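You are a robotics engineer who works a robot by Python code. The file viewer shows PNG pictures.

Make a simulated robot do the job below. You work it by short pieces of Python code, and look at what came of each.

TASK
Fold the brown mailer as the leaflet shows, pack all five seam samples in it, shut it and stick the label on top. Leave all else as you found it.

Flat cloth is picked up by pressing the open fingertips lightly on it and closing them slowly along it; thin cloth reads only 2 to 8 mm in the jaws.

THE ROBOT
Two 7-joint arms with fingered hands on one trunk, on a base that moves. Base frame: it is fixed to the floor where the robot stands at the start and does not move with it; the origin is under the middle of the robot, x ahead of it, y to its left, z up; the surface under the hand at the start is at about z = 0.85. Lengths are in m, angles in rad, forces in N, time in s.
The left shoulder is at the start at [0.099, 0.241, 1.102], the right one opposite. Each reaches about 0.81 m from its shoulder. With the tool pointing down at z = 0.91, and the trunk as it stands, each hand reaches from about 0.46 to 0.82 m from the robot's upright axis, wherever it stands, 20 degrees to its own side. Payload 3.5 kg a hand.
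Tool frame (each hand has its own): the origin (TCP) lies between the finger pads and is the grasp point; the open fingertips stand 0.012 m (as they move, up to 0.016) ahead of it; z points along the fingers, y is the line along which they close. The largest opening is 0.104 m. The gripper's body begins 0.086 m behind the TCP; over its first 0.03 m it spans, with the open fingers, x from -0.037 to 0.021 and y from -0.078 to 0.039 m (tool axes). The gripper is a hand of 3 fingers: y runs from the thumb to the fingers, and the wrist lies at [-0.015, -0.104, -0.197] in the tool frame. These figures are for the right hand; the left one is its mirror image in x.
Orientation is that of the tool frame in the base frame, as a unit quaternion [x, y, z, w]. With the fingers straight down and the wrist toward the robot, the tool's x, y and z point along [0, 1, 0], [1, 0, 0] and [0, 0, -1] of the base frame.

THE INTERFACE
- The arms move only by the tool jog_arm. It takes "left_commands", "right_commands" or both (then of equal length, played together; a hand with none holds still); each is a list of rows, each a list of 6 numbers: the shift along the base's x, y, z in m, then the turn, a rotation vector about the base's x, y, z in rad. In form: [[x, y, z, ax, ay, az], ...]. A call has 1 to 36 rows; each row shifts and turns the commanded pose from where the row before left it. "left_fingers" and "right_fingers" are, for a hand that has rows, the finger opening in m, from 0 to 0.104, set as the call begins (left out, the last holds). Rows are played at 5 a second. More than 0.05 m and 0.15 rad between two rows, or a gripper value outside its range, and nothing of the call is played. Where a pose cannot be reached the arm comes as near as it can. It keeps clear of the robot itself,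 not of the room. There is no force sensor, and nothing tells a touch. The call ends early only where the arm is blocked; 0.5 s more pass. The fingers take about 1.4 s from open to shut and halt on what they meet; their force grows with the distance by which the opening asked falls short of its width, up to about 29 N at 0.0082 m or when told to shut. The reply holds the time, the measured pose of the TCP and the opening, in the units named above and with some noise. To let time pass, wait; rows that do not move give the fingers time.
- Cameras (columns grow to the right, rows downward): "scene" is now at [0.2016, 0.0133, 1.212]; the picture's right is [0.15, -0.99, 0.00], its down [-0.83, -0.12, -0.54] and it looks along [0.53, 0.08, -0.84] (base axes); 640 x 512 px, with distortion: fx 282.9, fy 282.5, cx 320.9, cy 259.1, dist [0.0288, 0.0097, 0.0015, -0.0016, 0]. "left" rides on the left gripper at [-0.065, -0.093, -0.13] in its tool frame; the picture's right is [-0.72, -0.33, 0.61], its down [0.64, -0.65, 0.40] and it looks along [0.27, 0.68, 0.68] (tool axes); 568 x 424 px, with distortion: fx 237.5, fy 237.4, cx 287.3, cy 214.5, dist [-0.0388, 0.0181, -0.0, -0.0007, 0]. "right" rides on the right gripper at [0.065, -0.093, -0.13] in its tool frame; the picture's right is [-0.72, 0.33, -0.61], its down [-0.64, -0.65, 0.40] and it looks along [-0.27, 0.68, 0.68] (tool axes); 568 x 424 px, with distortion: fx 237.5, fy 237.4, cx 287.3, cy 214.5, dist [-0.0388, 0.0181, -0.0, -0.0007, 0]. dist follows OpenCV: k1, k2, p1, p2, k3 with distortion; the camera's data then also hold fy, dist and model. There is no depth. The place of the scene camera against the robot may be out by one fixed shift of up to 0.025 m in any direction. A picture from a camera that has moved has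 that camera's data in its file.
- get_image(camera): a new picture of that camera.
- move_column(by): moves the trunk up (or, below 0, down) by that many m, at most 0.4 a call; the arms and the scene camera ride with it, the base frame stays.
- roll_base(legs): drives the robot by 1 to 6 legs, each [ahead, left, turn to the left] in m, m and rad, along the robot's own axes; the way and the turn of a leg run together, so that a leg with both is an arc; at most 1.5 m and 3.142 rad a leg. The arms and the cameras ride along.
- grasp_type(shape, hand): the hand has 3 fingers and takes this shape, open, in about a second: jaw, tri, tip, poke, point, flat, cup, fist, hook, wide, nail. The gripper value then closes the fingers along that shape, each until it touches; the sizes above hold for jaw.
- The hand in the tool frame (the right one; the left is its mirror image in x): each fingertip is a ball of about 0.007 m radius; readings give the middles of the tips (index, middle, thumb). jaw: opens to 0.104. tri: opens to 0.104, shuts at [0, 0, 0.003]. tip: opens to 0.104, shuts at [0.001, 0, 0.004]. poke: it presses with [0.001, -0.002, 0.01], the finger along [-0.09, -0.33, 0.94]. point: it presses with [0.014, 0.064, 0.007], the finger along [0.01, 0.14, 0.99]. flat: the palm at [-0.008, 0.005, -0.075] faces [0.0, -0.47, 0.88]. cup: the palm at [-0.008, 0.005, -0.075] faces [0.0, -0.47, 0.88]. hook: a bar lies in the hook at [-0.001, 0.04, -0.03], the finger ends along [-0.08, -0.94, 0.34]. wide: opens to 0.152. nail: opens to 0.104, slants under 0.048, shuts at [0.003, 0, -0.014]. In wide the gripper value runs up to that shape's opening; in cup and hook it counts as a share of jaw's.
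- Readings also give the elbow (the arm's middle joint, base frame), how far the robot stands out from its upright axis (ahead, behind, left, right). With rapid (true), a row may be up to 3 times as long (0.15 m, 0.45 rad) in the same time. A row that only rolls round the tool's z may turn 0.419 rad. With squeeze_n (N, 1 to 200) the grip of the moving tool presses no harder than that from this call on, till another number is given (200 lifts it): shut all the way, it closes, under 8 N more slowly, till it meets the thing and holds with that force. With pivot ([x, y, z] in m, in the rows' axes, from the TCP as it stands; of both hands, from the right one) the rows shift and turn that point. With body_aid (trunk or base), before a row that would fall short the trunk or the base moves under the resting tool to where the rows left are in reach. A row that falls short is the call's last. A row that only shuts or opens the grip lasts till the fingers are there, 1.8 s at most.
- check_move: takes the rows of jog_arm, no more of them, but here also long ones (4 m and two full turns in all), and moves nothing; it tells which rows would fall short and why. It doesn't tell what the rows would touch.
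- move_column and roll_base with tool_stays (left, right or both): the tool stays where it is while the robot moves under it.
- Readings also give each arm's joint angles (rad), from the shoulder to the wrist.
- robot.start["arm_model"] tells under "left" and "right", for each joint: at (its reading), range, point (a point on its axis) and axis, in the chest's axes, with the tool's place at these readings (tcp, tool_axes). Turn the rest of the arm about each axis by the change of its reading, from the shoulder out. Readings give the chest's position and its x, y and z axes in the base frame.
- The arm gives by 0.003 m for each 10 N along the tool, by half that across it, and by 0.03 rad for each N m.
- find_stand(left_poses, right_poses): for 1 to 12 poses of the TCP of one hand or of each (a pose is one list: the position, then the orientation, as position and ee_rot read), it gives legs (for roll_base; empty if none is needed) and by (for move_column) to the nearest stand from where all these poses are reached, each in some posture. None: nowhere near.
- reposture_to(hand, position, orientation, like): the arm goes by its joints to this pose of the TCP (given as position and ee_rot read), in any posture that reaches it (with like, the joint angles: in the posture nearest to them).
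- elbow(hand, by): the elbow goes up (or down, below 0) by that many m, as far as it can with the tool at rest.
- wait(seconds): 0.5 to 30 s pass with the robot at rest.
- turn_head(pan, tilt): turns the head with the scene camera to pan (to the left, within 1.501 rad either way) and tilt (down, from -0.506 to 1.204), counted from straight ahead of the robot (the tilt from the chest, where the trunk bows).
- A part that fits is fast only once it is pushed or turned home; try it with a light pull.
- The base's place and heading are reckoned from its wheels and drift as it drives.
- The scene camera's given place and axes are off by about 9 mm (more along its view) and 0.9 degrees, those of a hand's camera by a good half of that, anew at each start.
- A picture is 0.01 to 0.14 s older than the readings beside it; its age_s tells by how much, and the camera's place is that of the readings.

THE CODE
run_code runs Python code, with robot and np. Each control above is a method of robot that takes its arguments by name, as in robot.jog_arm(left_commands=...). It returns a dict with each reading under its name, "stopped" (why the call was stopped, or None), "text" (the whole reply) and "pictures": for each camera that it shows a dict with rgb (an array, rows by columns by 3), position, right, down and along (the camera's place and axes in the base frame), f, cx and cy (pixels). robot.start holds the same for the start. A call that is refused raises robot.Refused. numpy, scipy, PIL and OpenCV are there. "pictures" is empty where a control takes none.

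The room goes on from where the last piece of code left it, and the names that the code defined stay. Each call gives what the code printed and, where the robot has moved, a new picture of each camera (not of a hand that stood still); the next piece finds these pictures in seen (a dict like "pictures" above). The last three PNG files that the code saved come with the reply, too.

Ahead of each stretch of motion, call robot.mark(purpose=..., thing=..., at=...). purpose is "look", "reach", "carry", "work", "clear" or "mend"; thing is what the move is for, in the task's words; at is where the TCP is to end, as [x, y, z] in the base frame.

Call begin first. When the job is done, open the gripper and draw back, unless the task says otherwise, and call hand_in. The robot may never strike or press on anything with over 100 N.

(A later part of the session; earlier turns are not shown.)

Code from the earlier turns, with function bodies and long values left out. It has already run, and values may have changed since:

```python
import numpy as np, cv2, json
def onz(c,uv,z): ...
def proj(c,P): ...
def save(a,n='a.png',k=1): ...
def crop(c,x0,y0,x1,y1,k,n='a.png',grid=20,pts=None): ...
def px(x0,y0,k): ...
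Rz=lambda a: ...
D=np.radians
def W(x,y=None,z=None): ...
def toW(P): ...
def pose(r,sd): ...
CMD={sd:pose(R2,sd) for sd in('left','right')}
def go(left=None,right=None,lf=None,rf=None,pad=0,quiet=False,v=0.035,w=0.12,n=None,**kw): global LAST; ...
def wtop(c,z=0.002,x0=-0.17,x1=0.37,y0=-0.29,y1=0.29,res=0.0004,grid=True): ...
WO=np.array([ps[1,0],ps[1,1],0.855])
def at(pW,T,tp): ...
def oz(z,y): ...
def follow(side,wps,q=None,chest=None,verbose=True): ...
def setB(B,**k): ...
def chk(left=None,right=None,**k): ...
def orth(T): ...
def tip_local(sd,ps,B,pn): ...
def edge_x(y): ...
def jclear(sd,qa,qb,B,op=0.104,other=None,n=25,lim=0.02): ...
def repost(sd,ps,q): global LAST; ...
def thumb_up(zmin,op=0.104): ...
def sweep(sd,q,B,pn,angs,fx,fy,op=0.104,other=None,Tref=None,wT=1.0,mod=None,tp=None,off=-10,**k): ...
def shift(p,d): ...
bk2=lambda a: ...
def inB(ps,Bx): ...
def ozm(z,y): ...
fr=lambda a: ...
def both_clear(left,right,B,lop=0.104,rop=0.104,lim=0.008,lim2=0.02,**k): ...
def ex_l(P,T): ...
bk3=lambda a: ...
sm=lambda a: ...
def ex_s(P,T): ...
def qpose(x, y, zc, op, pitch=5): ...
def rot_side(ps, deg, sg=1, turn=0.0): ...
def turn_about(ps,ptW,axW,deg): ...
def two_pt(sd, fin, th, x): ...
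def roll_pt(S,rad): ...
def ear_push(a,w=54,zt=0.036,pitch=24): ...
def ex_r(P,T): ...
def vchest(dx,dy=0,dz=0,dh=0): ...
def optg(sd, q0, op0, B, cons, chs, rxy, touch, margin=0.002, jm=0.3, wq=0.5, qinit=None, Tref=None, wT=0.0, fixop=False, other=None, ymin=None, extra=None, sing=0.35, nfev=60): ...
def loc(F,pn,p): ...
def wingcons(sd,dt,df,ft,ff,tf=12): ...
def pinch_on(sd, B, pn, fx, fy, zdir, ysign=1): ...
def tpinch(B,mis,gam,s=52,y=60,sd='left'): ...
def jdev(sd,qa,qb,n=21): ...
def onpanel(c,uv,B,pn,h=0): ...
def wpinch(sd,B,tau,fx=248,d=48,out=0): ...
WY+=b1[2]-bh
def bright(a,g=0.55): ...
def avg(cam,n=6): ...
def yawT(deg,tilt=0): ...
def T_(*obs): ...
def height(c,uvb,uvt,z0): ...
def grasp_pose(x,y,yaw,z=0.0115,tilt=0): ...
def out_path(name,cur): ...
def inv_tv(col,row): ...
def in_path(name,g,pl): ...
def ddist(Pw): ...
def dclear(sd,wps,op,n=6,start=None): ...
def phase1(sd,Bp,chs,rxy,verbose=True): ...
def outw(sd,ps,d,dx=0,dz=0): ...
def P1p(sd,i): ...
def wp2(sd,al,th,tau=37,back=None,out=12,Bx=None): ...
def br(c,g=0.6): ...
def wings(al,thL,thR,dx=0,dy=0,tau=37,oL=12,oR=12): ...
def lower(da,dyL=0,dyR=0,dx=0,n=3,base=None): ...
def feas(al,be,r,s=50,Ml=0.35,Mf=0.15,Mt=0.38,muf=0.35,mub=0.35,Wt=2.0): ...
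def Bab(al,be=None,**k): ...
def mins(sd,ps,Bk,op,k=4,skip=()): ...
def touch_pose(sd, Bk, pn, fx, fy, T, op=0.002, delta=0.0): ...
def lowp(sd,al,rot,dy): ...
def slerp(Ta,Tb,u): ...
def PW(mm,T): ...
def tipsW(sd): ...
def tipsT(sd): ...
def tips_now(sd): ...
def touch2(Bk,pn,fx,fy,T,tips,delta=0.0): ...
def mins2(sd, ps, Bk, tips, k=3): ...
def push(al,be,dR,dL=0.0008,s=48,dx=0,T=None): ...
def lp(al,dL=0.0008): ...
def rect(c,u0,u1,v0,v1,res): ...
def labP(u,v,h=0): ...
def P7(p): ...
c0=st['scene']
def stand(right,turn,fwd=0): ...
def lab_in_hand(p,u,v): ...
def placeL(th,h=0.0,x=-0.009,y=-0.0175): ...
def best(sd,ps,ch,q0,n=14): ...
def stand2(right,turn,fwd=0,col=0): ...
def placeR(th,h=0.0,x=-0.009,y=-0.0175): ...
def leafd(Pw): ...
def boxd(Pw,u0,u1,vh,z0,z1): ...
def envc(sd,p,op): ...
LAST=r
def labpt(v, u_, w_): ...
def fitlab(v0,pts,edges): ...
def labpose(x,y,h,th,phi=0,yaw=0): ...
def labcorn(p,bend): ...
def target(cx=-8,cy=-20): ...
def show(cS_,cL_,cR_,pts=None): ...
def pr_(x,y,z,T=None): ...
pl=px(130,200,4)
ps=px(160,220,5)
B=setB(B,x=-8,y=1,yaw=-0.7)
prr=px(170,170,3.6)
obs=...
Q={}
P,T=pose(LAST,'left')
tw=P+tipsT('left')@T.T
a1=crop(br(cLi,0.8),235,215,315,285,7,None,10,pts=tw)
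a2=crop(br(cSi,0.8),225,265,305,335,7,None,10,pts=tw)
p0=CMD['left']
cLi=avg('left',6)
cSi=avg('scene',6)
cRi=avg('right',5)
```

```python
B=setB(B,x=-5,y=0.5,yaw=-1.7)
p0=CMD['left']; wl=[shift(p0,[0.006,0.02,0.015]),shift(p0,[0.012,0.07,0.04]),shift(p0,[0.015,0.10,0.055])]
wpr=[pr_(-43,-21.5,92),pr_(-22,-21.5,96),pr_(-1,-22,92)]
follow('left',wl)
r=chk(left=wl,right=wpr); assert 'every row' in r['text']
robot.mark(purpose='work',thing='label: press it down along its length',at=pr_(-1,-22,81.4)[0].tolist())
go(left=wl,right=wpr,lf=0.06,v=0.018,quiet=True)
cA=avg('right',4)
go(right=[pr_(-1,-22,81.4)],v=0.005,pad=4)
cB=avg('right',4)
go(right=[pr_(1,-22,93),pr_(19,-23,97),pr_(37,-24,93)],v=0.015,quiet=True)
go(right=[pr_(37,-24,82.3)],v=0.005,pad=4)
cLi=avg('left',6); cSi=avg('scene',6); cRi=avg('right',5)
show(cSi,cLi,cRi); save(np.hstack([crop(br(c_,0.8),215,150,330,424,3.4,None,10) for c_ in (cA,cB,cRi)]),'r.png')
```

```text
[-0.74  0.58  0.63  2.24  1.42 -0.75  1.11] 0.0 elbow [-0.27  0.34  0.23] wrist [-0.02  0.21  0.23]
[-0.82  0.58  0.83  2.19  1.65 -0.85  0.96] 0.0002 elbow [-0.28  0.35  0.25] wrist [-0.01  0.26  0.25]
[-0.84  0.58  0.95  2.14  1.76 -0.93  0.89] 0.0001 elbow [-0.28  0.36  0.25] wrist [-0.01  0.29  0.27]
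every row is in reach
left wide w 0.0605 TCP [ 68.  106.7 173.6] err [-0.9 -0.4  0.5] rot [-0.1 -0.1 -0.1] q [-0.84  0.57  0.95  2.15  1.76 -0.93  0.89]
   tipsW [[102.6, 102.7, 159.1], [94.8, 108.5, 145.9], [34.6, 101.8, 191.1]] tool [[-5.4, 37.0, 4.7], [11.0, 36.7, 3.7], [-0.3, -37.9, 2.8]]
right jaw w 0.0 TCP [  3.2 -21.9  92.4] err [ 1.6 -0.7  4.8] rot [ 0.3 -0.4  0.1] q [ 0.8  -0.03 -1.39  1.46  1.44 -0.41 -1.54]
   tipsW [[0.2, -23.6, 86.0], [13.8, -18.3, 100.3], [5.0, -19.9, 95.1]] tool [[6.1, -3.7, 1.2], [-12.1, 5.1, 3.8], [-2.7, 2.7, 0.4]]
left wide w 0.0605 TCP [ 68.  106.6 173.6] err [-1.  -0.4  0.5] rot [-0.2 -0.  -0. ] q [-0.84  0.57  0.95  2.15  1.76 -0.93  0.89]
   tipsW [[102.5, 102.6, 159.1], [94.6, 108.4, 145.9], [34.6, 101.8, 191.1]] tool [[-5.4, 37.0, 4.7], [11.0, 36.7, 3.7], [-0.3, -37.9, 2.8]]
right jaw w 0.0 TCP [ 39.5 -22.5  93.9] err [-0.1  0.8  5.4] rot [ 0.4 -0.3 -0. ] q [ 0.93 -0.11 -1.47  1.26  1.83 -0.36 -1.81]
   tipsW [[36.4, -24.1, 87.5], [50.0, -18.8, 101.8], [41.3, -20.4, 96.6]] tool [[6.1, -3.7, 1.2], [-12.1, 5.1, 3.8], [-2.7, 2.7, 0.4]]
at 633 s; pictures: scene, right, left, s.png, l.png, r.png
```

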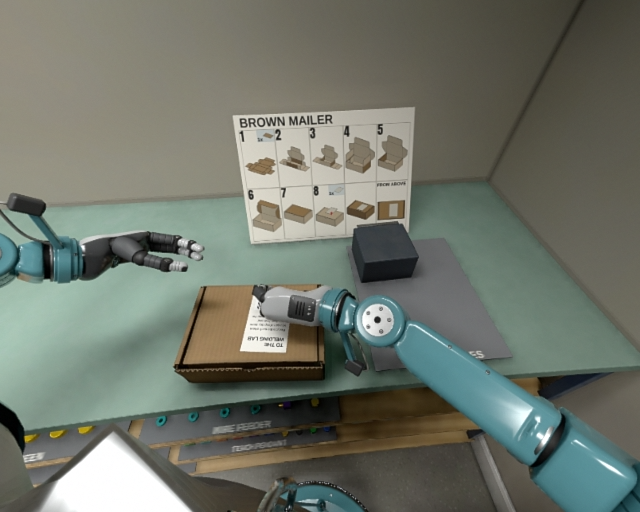

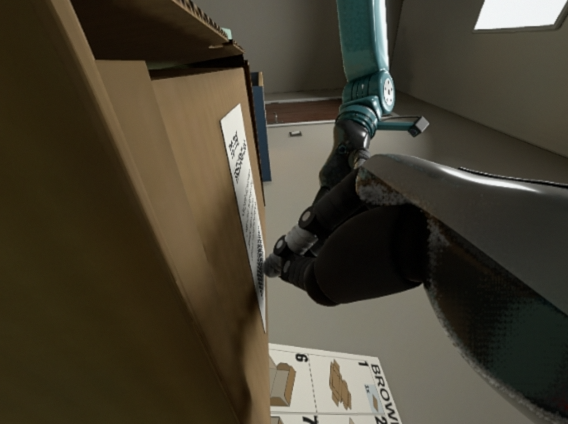

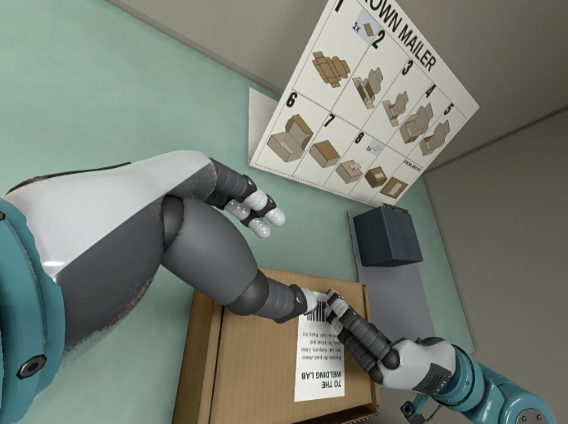

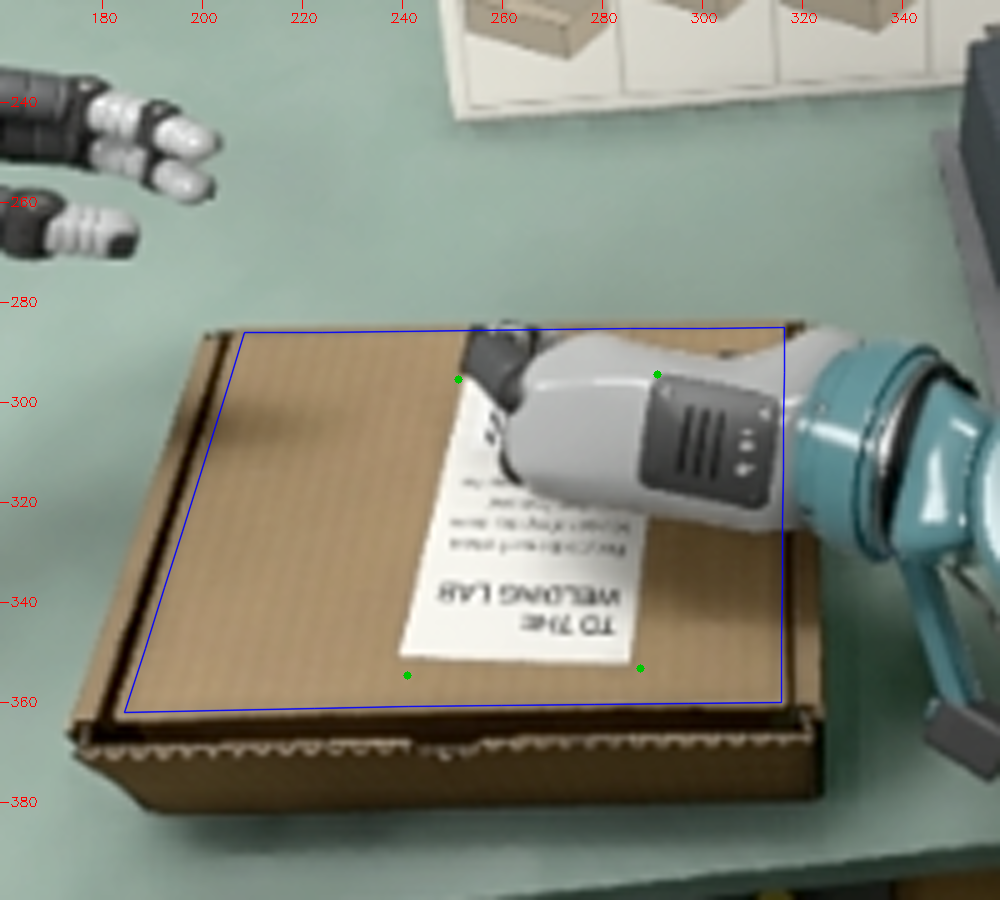

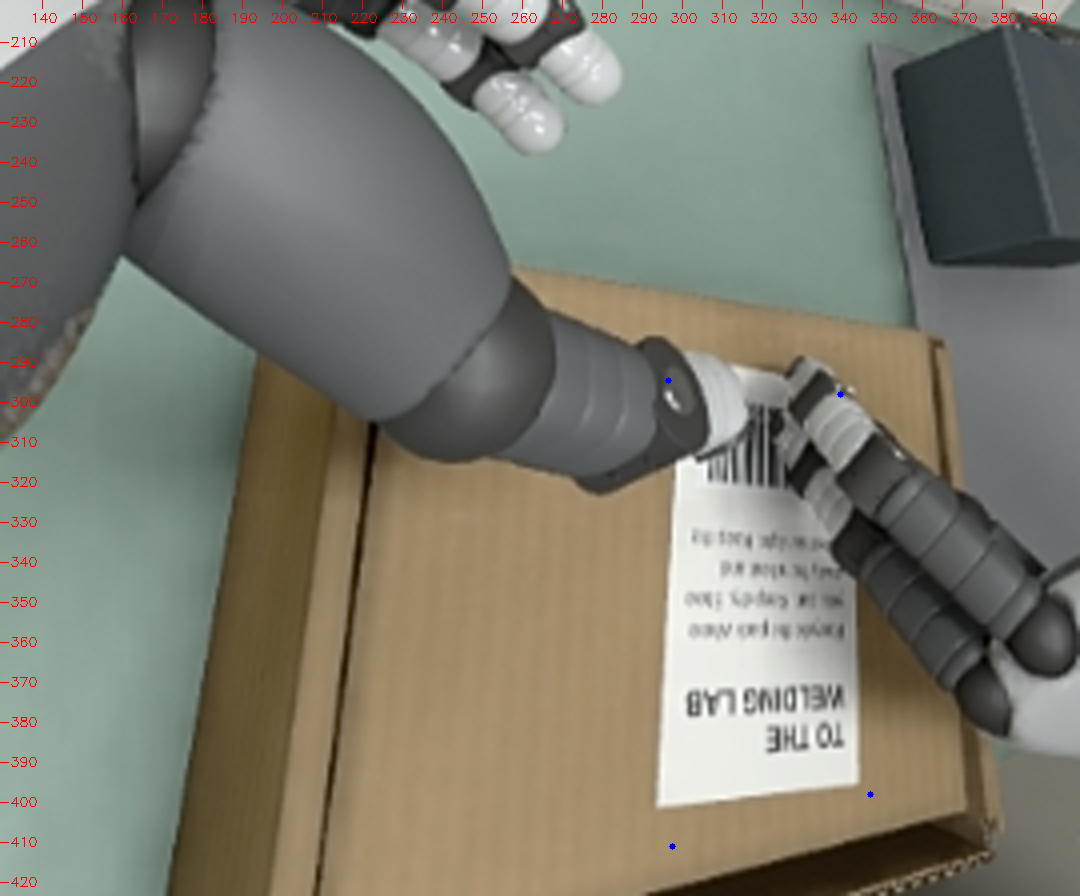

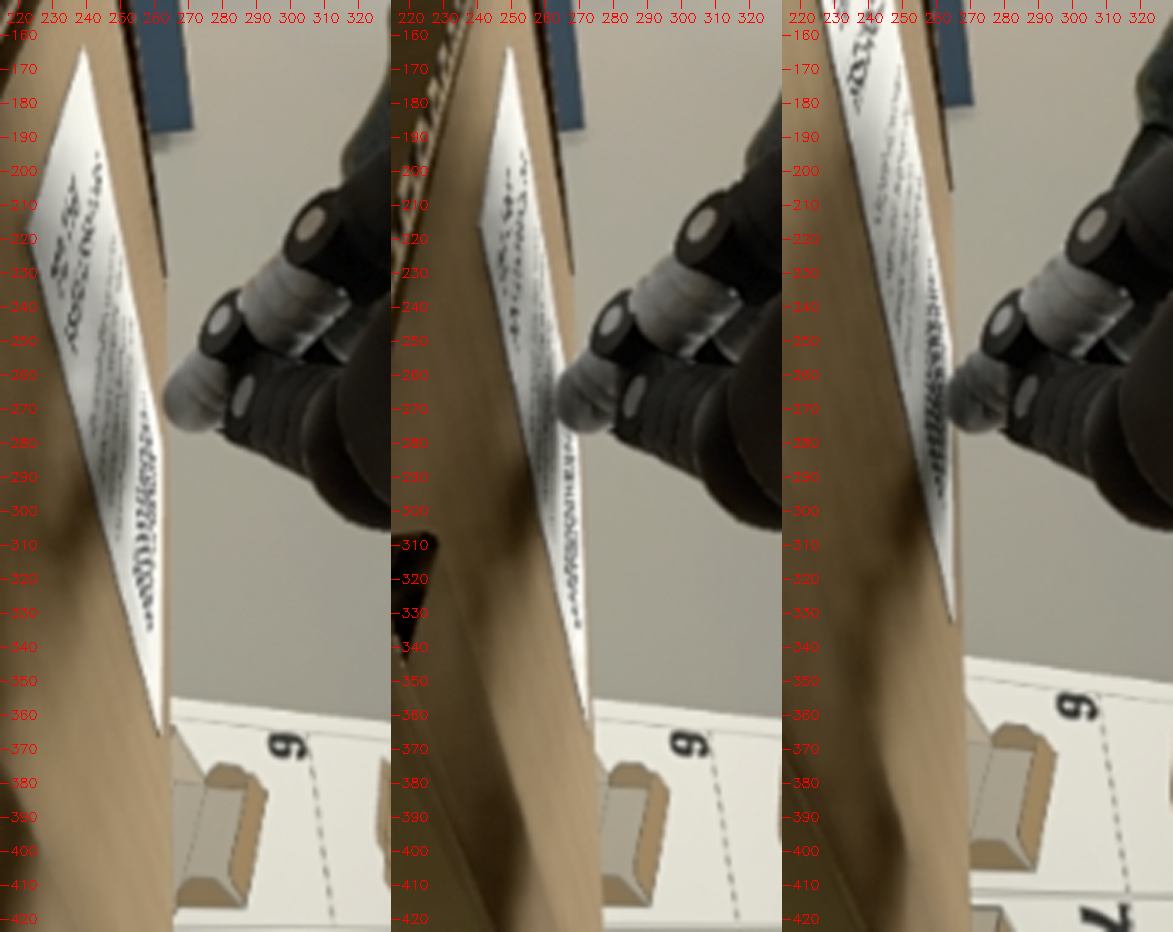

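```python
op=0.037; tI=np.array([6,7+op*500,3.8])/1000; tT=np.array([0,-(7.5+op*500),2.7])/1000
T2=oz((0.68,0.19,-0.70),(-0.27,0.96,0))
# roll about z so that index and thumb tips are level
from scipy.optimize import brentq
a_=brentq(lambda a:(T2@Rz(a)@(tI-tT))[2],-0.5,0.5); T2=T2@Rz(a_); mid=(tI+tT)/2; print(np.degrees(a_),(Rz(-WY)@T2@(tI-tT)*1000).round(1))
def pp(x,y,z): return at([x/1000,y/1000,z/1000],T2,mid)
sts=[(37,-23,88.3),(-1,-20.7,87.2),(-39,-18.4,86.0)]
way=[pr_(36,-24,98),pp(37,-23,100)]
for x,y,z in sts: print(mins('right',pp(x,y,z),B,op,4))
follow('right',way+[pp(*s) for s in sts]); r=chk(right=way+[pp(*s) for s in sts])
```

```text
7.9192815383909965 [-12.5  50.3  -0. ]
[(0.2, 'lid', 'thT'), (22.4, 'back', 'thT'), (42.7, 'stripR', 'cam'), (42.9, 'sideR', 'cam')]
[(-0.2, 'lid', 'thT'), (43.9, 'tuck', 'idx2'), (45.6, 'innerR', 'th1'), (46.2, 'stripR', 'th1')]
[(-0.8, 'lid', 'thT'), (18.9, 'tuck', 'idx1'), (25.8, 'front', 'idx1'), (45.9, 'innerR', 'th1')]
[ 0.98 -0.09 -1.51  1.31  1.8  -0.33 -1.71] 0.0 elbow [-0.28 -0.38  0.23] wrist [-0.07 -0.2   0.19]
[ 1.32 -0.19 -1.8   1.37  1.29 -0.31 -0.97] 0.0001 elbow [-0.23 -0.38  0.31] wrist [-0.07 -0.16  0.24]
[ 1.31 -0.19 -1.82  1.34  1.31 -0.29 -1.  ] 0.0 elbow [-0.23 -0.38  0.31] wrist [-0.07 -0.16  0.23]
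[ 1.2  -0.11 -1.74  1.53  0.95 -0.41 -0.76] 0.0 elbow [-0.25 -0.39  0.28] wrist [-0.11 -0.16  0.23]
[ 1.1  -0.04 -1.7   1.7   0.75 -0.53 -0.66] 0.0002 elbow [-0.27 -0.41  0.25] wrist [-0.15 -0.16  0.23]
every row is in reach
at 633 s; pictures: scene
```

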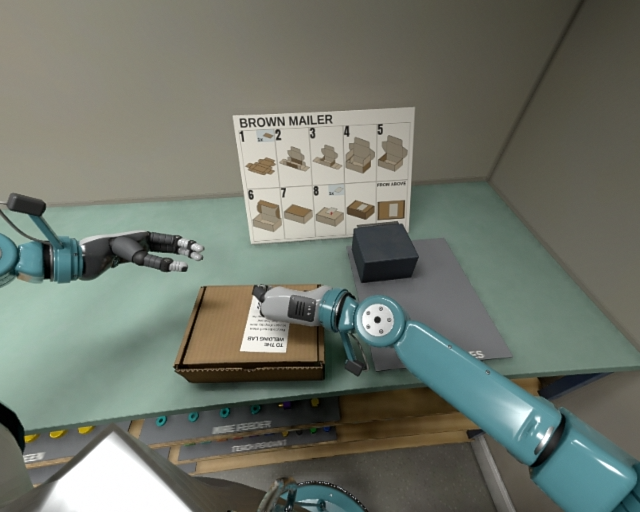

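```python
robot.mark(purpose='work',thing='label: press both side strips down',at=pp(-39,-18.4,80)[0].tolist())
go(right=[pr_(36,-24,102)],v=0.02,quiet=True)
go(right=[pp(37,-23,102),pp(37,-23,95)],rf=op,v=0.01,w=0.12,quiet=True)
print((tips_now('right')*1000).round(1).tolist())
go(right=[pp(37,-23,83.2)],v=0.005,pad=3)
cA=avg('left',4)
go(right=[pp(36,-23,94),pp(18,-22,97),pp(-1,-20.7,93)],v=0.015,quiet=True)
go(right=[pp(-1,-20.7,81.7)],v=0.005,pad=3)
cB=avg('left',4)
go(right=[pp(-2,-20.7,93),pp(-20,-19.5,96),pp(-39,-18.4,92)],v=0.015,quiet=True)
go(right=[pp(-39,-18.4,80.0)],v=0.005,pad=3)
cLi=avg('left',6); cSi=avg('scene',6); cRi=avg('right',5)
save(np.hstack([crop(br(c_,0.8),270,270,380,424,3.8,None,10) for c_ in (cA,cB,cLi)]),'l.png')
```

```text
[[30.9, 2.7, 96.1], [42.8, 5.2, 107.5], [43.3, -47.0, 96.9]]
left wide w 0.0605 TCP [ 67.  108.4 174.3] err [-1.9  1.4  1.2] rot [-0.2 -0.1 -0.1] q [-0.84  0.57  0.95  2.15  1.76 -0.93  0.89]
   tipsW [[101.6, 104.4, 159.8], [93.7, 110.2, 146.6], [33.6, 103.6, 191.8]] tool [[-5.4, 37.0, 4.7], [11.0, 36.7, 3.7], [-0.3, -37.9, 2.8]]
right jaw w 0.0367 TCP [ 37.1 -21.1  93.3] err [0.3 2.1 5.7] rot [-0.  -0.2 -0. ] q [ 1.13 -0.17 -1.62  1.34  1.23 -0.46 -1.15]
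   tipsW [[31.5, 3.3, 88.4], [43.3, 5.9, 99.8], [44.2, -45.7, 90.4]] tool [[6.1, 24.5, 4.2], [-10.5, 26.0, 4.8], [-1.6, -25.6, 2.2]]
left wide w 0.0605 TCP [ 68.5 106.9 174. ] err [-0.4 -0.1  0.9] rot [-0.2  0.   0. ] q [-0.84  0.57  0.95  2.15  1.76 -0.93  0.89]
   tipsW [[103.0, 103.0, 159.5], [95.1, 108.8, 146.3], [35.1, 102.0, 191.5]] tool [[-5.4, 37.0, 4.7], [11.0, 36.7, 3.7], [-0.3, -37.9, 2.8]]
right jaw w 0.0357 TCP [ -1.7 -18.9  91. ] err [-0.5  2.   4.9] rot [ 0.2 -0.3  0.3] q [ 1.07 -0.09 -1.62  1.53  0.98 -0.52 -0.94]
   tipsW [[-7.5, 5.6, 86.2], [4.4, 8.1, 97.6], [6.5, -43.4, 88.0]] tool [[6.1, 24.5, 4.2], [-10.5, 26.0, 4.8], [-2.2, -25.7, 2.9]]
left wide w 0.0605 TCP [ 68.4 106.9 174. ] err [-0.5 -0.2  0.9] rot [-0.2 -0.1  0. ] q [-0.84  0.57  0.95  2.15  1.76 -0.93  0.89]
   tipsW [[103.0, 102.9, 159.6], [95.1, 108.7, 146.3], [35.0, 102.0, 191.5]] tool [[-5.4, 37.0, 4.7], [11.0, 36.7, 3.7], [-0.3, -37.9, 2.8]]
right jaw w 0.0361 TCP [-38.5 -18.1  89.7] err [0.6 0.5 5.3] rot [ 0.2 -0.4  0.2] q [ 0.99 -0.03 -1.6   1.7   0.78 -0.6  -0.81]
   tipsW [[-45.5, 7.0, 85.2], [-32.5, 8.9, 96.4], [-31.1, -43.2, 86.4]] tool [[6.7, 25.4, 3.2], [-10.5, 26.0, 4.8], [-1.5, -26.2, 2.5]]
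at 643 s; pictures: scene, right, l.png
```

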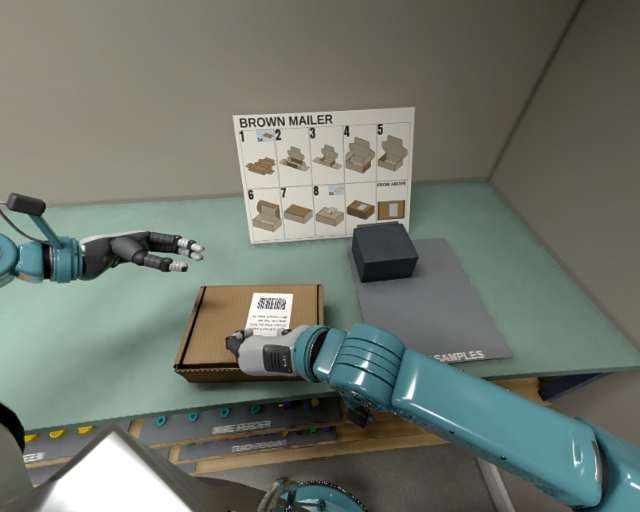

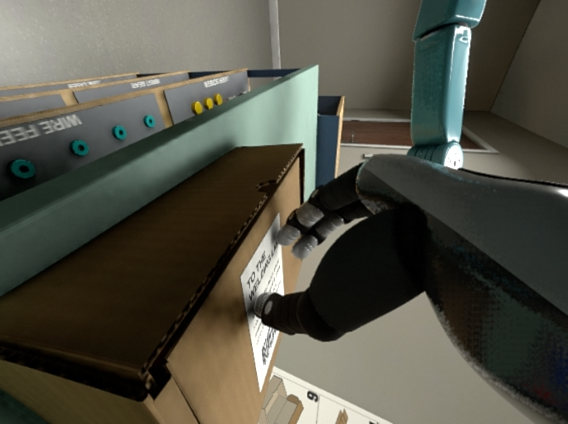

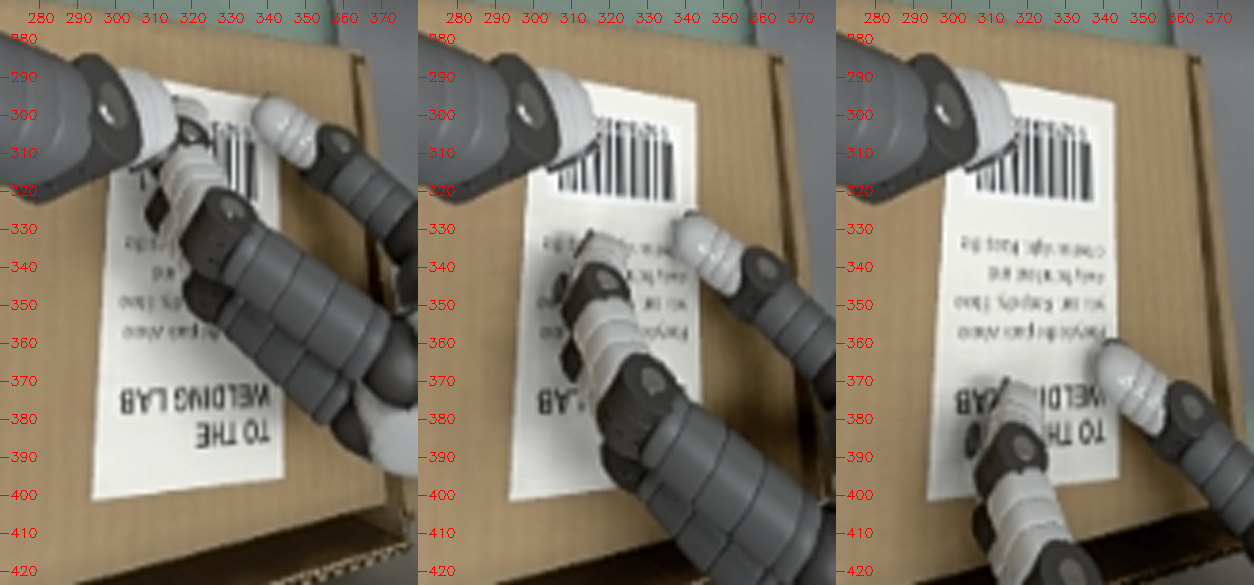

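```python
pR=CMD['right']; pL=CMD['left']
wr=[shift(pR,[-0.002,-0.003,0.03]),shift(pR,[-0.015,-0.06,0.085]),shift(pR,[-0.02,-0.16,0.125])]
wl=[shift(pL,[0.002,0.008,0.008]),shift(pL,[0.01,0.035,0.035]),shift(pL,[0.02,0.06,0.055])]
follow('right',wr); follow('left',wl)
print(mins('right',wr[-1],B,0.104,2),envc('right',wr[-1],0.104)[0],mins('left',wl[-1],B,0.104,2),envc('left',wl[-1],0.104)[0])
r=chk(left=wl,right=wr); assert 'every row' in r['text']
robot.mark(purpose='clear',thing='brown mailer',at=wr[-1][0].tolist())
go(left=wl[:1],right=wr[:1],v=0.02,quiet=True)
go(left=wl[1:],right=wr[1:],lf=0.104,rf=0.104,v=0.03)
LAST=robot.wait(seconds=3)
cLz=avg('left',6); cSz=avg('scene',8); cRz=avg('right',6)
crop(br(cSz,0.8),150,180,450,420,3.8,'s.png',20); save(br(cLz,0.8)['rgb'],'l.png',2); save(br(cRz,0.8)['rgb'],'r.png',2)
```

```text
[ 1.03 -0.02 -1.57  1.76  0.81 -0.66 -0.78] 0.0 elbow [-0.28 -0.4   0.24] wrist [-0.15 -0.16  0.25]
[ 1.16  0.16 -1.49  1.97  0.96 -0.72 -0.77] 0.0002 elbow [-0.3  -0.46  0.27] wrist [-0.16 -0.22  0.31]
[ 1.3   0.45 -1.42  2.06  1.36 -0.67 -1.04] 0.0 elbow [-0.34 -0.53  0.32] wrist [-0.17 -0.32  0.35]
[-0.85  0.58  0.98  2.13  1.79 -0.95  0.89] 0.0 elbow [-0.28  0.36  0.26] wrist [-0.01  0.3   0.28]
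[-0.86  0.62  1.1   2.08  1.87 -1.04  0.88] 0.0001 elbow [-0.28  0.37  0.27] wrist [-0.    0.33  0.3 ]
[-0.87  0.66  1.19  2.    1.94 -1.12  0.86] 0.0001 elbow [-0.27  0.37  0.27] wrist [0.01 0.35 0.32]
[(118.9, 'stripR', 'idxT'), (120.8, 'sideR', 'idxT')] {'leaf': (377, 'thT'), 'disp': (204, 'thT'), 'lip': (298, 'thT')} [(128.5, 'sideL', 'midT'), (129.5, 'stripL', 'midT')] {'leaf': (223, 'idxT'), 'disp': (386, 'idxT'), 'lip': (397, 'idxT')}
every row is in reach
left wide w 0.0963 TCP [ 88.  168.3 227.6] err [-0.9  1.2 -0.5] rot [-0.2 -0.1  0. ] q [-0.8   0.63  1.19  2.    1.9  -1.18  0.87]
   tipsW [[138.9, 165.5, 205.1], [132.9, 171.5, 188.9], [36.9, 163.7, 254.9]] tool [[-6.0, 55.3, 4.3], [12.1, 58.0, 3.8], [-0.1, -58.1, 1.3]]
right jaw w 0.103 TCP [ -58.  -178.   209.4] err [ 1.1  0.6 -0. ] rot [-0.  0.  0.] q [ 1.3   0.44 -1.42  2.06  1.36 -0.67 -1.04]
   tipsW [[-68.3, -125.0, 208.1], [-57.9, -119.0, 219.5], [-46.0, -236.0, 202.3]] tool [[5.2, 53.6, 4.0], [-10.5, 58.8, 4.3], [-0.3, -59.6, 2.1]]
at 661 s; pictures: scene, right, left, s.png, l.png, r.png
```

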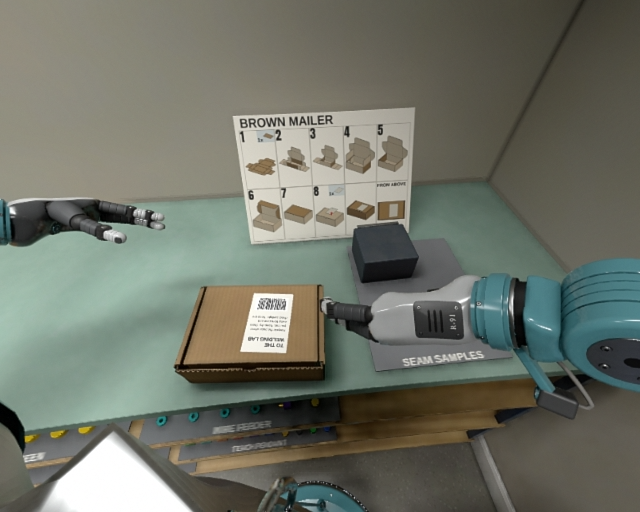

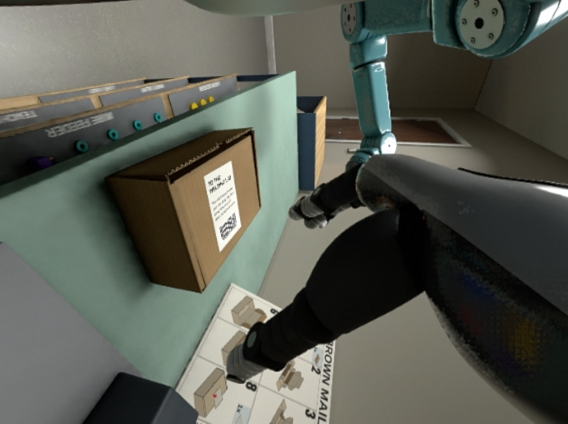

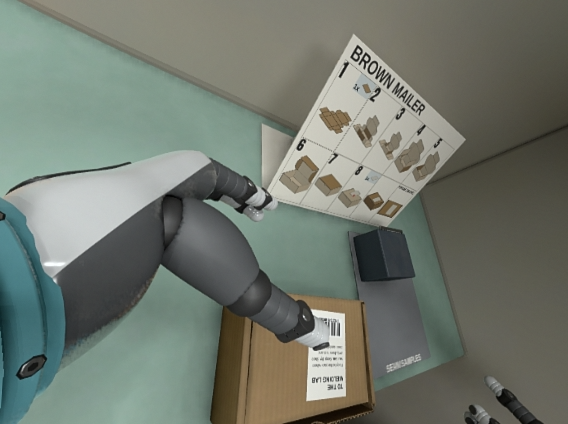

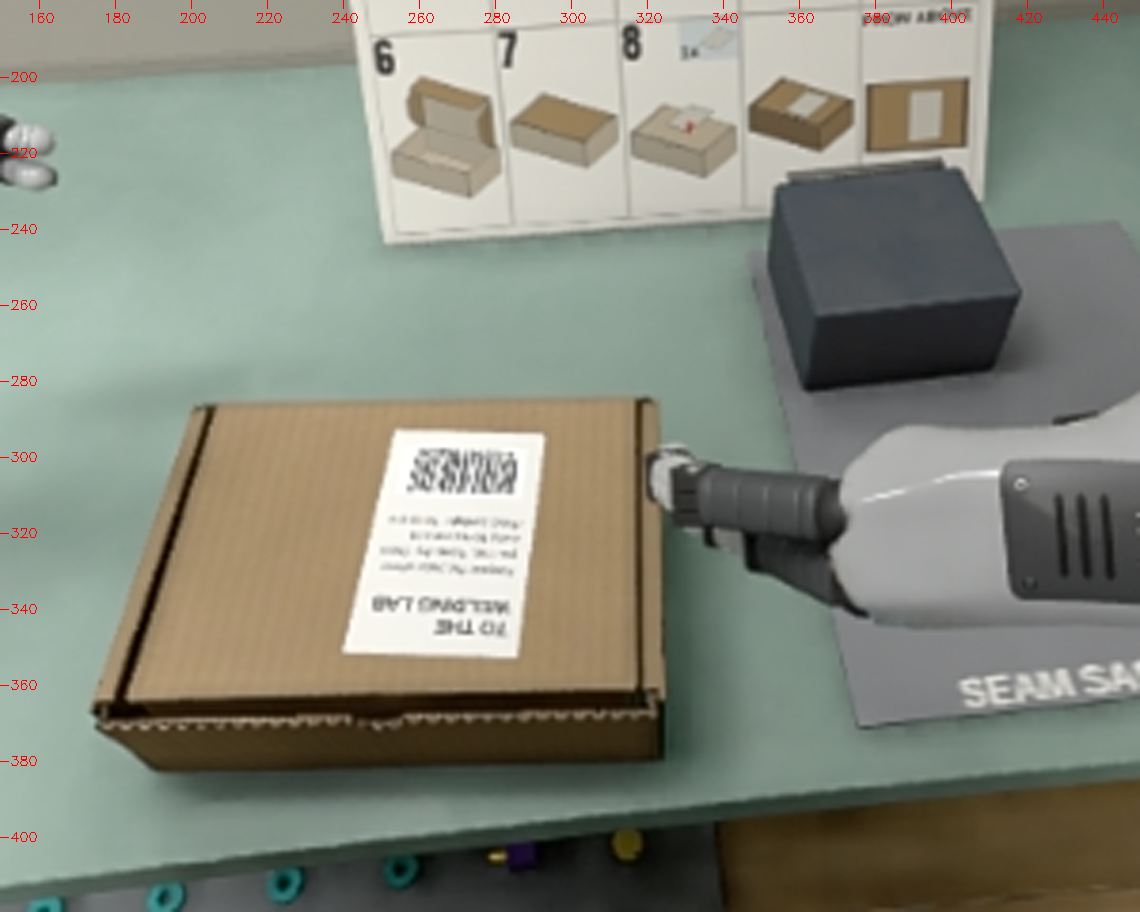

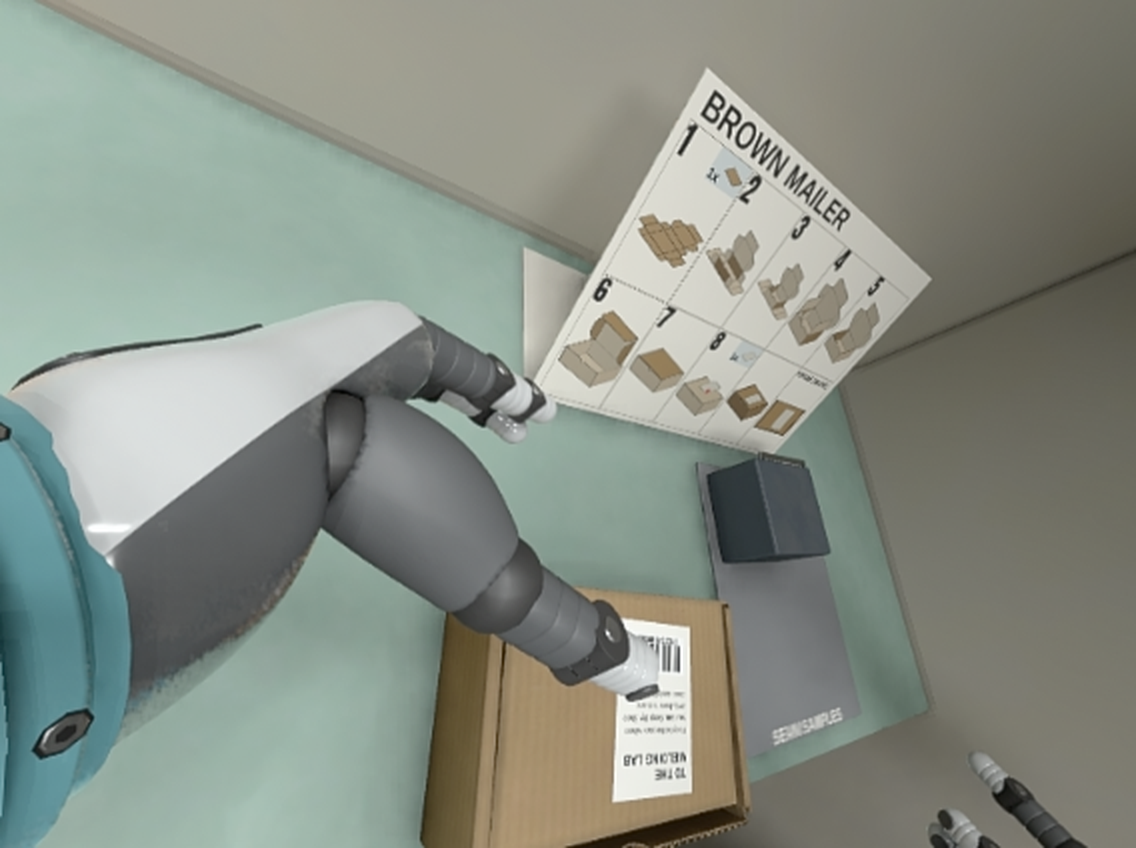

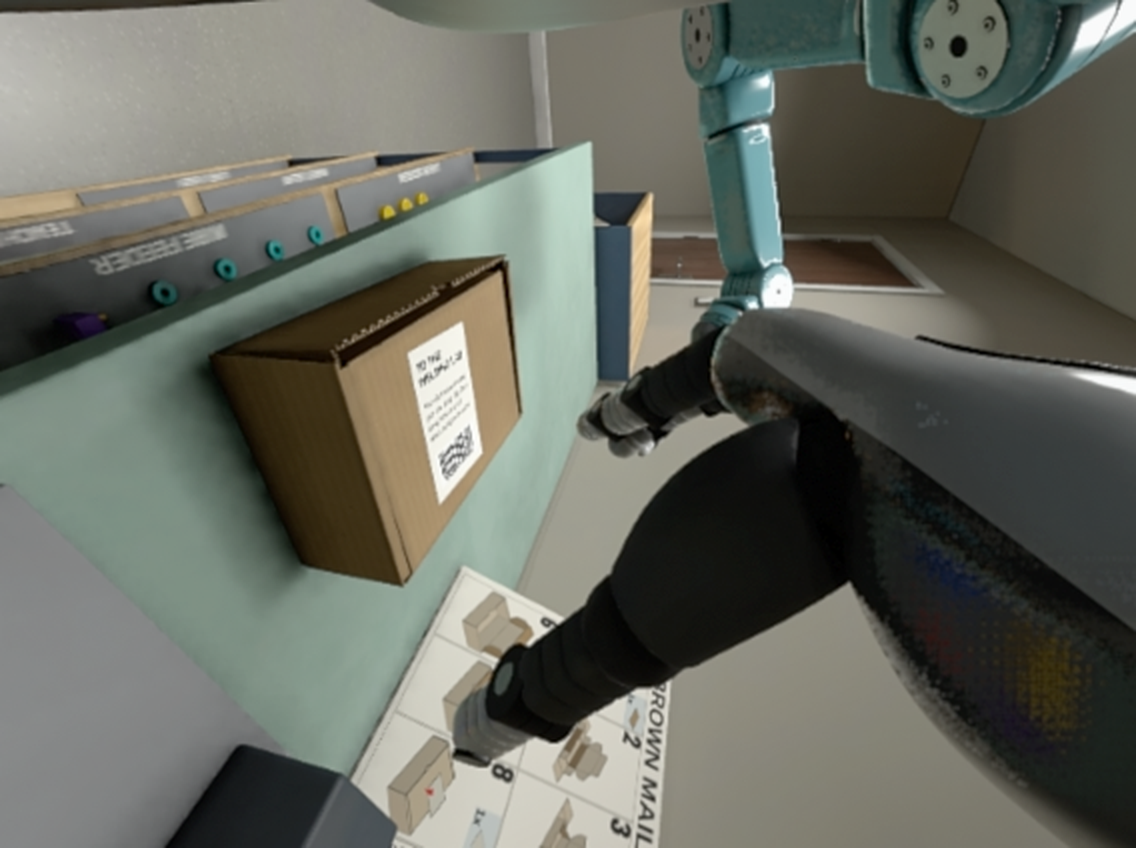

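```python
ps=px(150,180,3.8); p2=px(0,0,2)
obs={'nL':((cSz,ps(342,653)),(cLz,p2(612,802)),(cRz,p2(463,321))),'nR':((cSz,ps(519,658)),(cLz,p2(692,792)),(cRz,p2(407,350))),'fR':((cSz,ps(546,434)),(cLz,p2(690,627)),(cRz,p2(440,504))),'fL':((cSz,ps(394,429)),(cRz,p2(483,452)))}
Q={}
for n,o in obs.items(): Q[n],e=T_(*o); print(n,Q[n],e)
g=lambda uv,z:toW(np.array(onz(cSz,ps(*uv),WO[2]+z)).reshape(3))*1000
bx=np.array([g((93,708),0.082),g((665,692),0.082),g((659,399),0.082),g((194,406),0.082)]); print(bx.round(1))
lab=np.array([g((342,653),0.078),g((519,658),0.078),g((546,434),0.080),g((394,429),0.080)])
yb=np.degrees(np.arctan2(*((bx[2]+bx[3]-bx[0]-bx[1])[1::-1]))); yl=np.degrees(np.arctan2(*((lab[2]+lab[3]-lab[0]-lab[1])[1::-1])))
print('label centre in box frame',(Rz(D(-yb))@(lab.mean(0)-bx.mean(0))).round(1),'yaw',round(yl-yb,1))
a=np.hstack([wtop(cc,z,0.0,0.45,-0.55,0.15,0.0013) if False else np.zeros((1,1,3),np.uint8) for cc,z in ((c0,0),(cSz,0))])
def top(c,z):
    X,Y=np.meshgrid(np.arange(0.45,-0.15,-0.001),np.arange(0.1,-0.55,-0.001),indexing='ij'); uv=proj(c,W(np.c_[X.ravel(),Y.ravel(),0*X.ravel()+z])).astype(np.float32).reshape(*X.shape,2); return cv2.remap(c['rgb'],uv[...,0],uv[...,1],cv2.INTER_LINEAR)
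save(np.hstack([top(c0,0.005),top(cSz,0.005)]),'a.png')
```

```text
nL [-56.2  22.8  77.7] [[0.4, -1.2], [-0.2, 0.4], [-0.4, -1.0]]
nR [-63.  -54.1  78.3] [[-0.1, -0.6], [0.0, 0.9], [-0.6, 0.2]]
fR [ 51.4 -62.6  82. ] [[0.1, -0.6], [-0.3, 0.7], [-0.2, 0.1]]
fL [57.7 14.5 81. ] [[0.1, -0.4], [-0.2, -0.4]]
[[ -78.9  121.4   82. ]
 [ -82.8 -117.2   82. ]
 [  69.3 -120.3   82. ]
 [  74.9  118.5   82. ]]
label centre in box frame [  1.4 -20.2  -3. ] yaw -2.9
at 661 s; pictures: a.png
```

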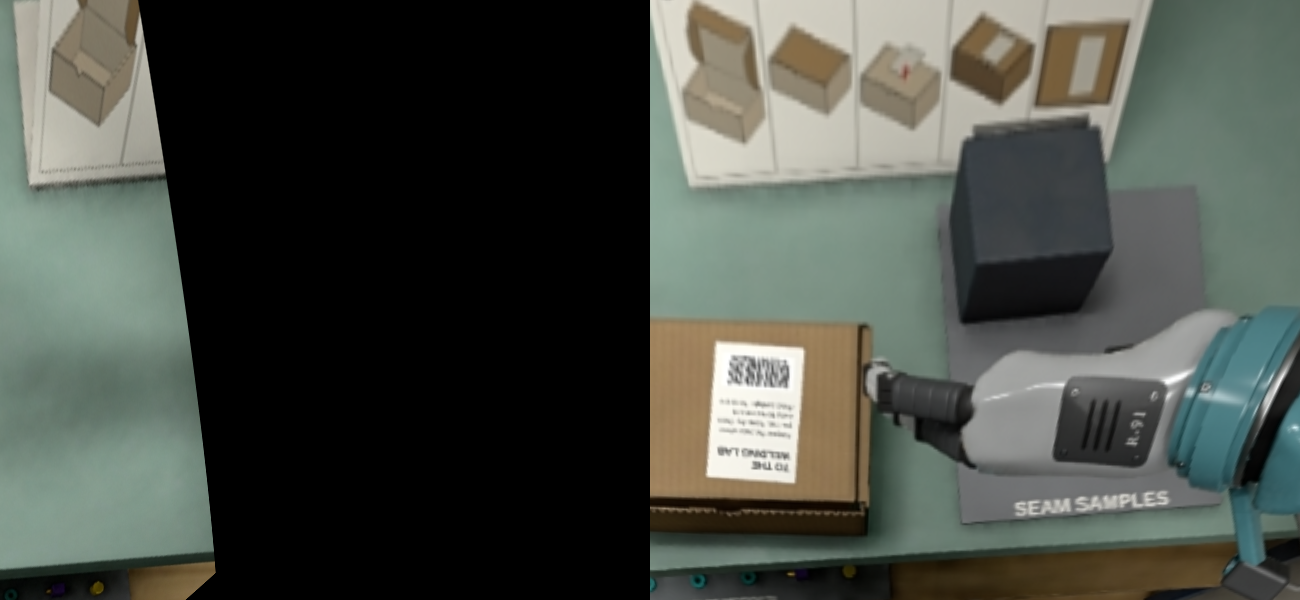

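Request:
hand_in()

```text
Handed in.
```

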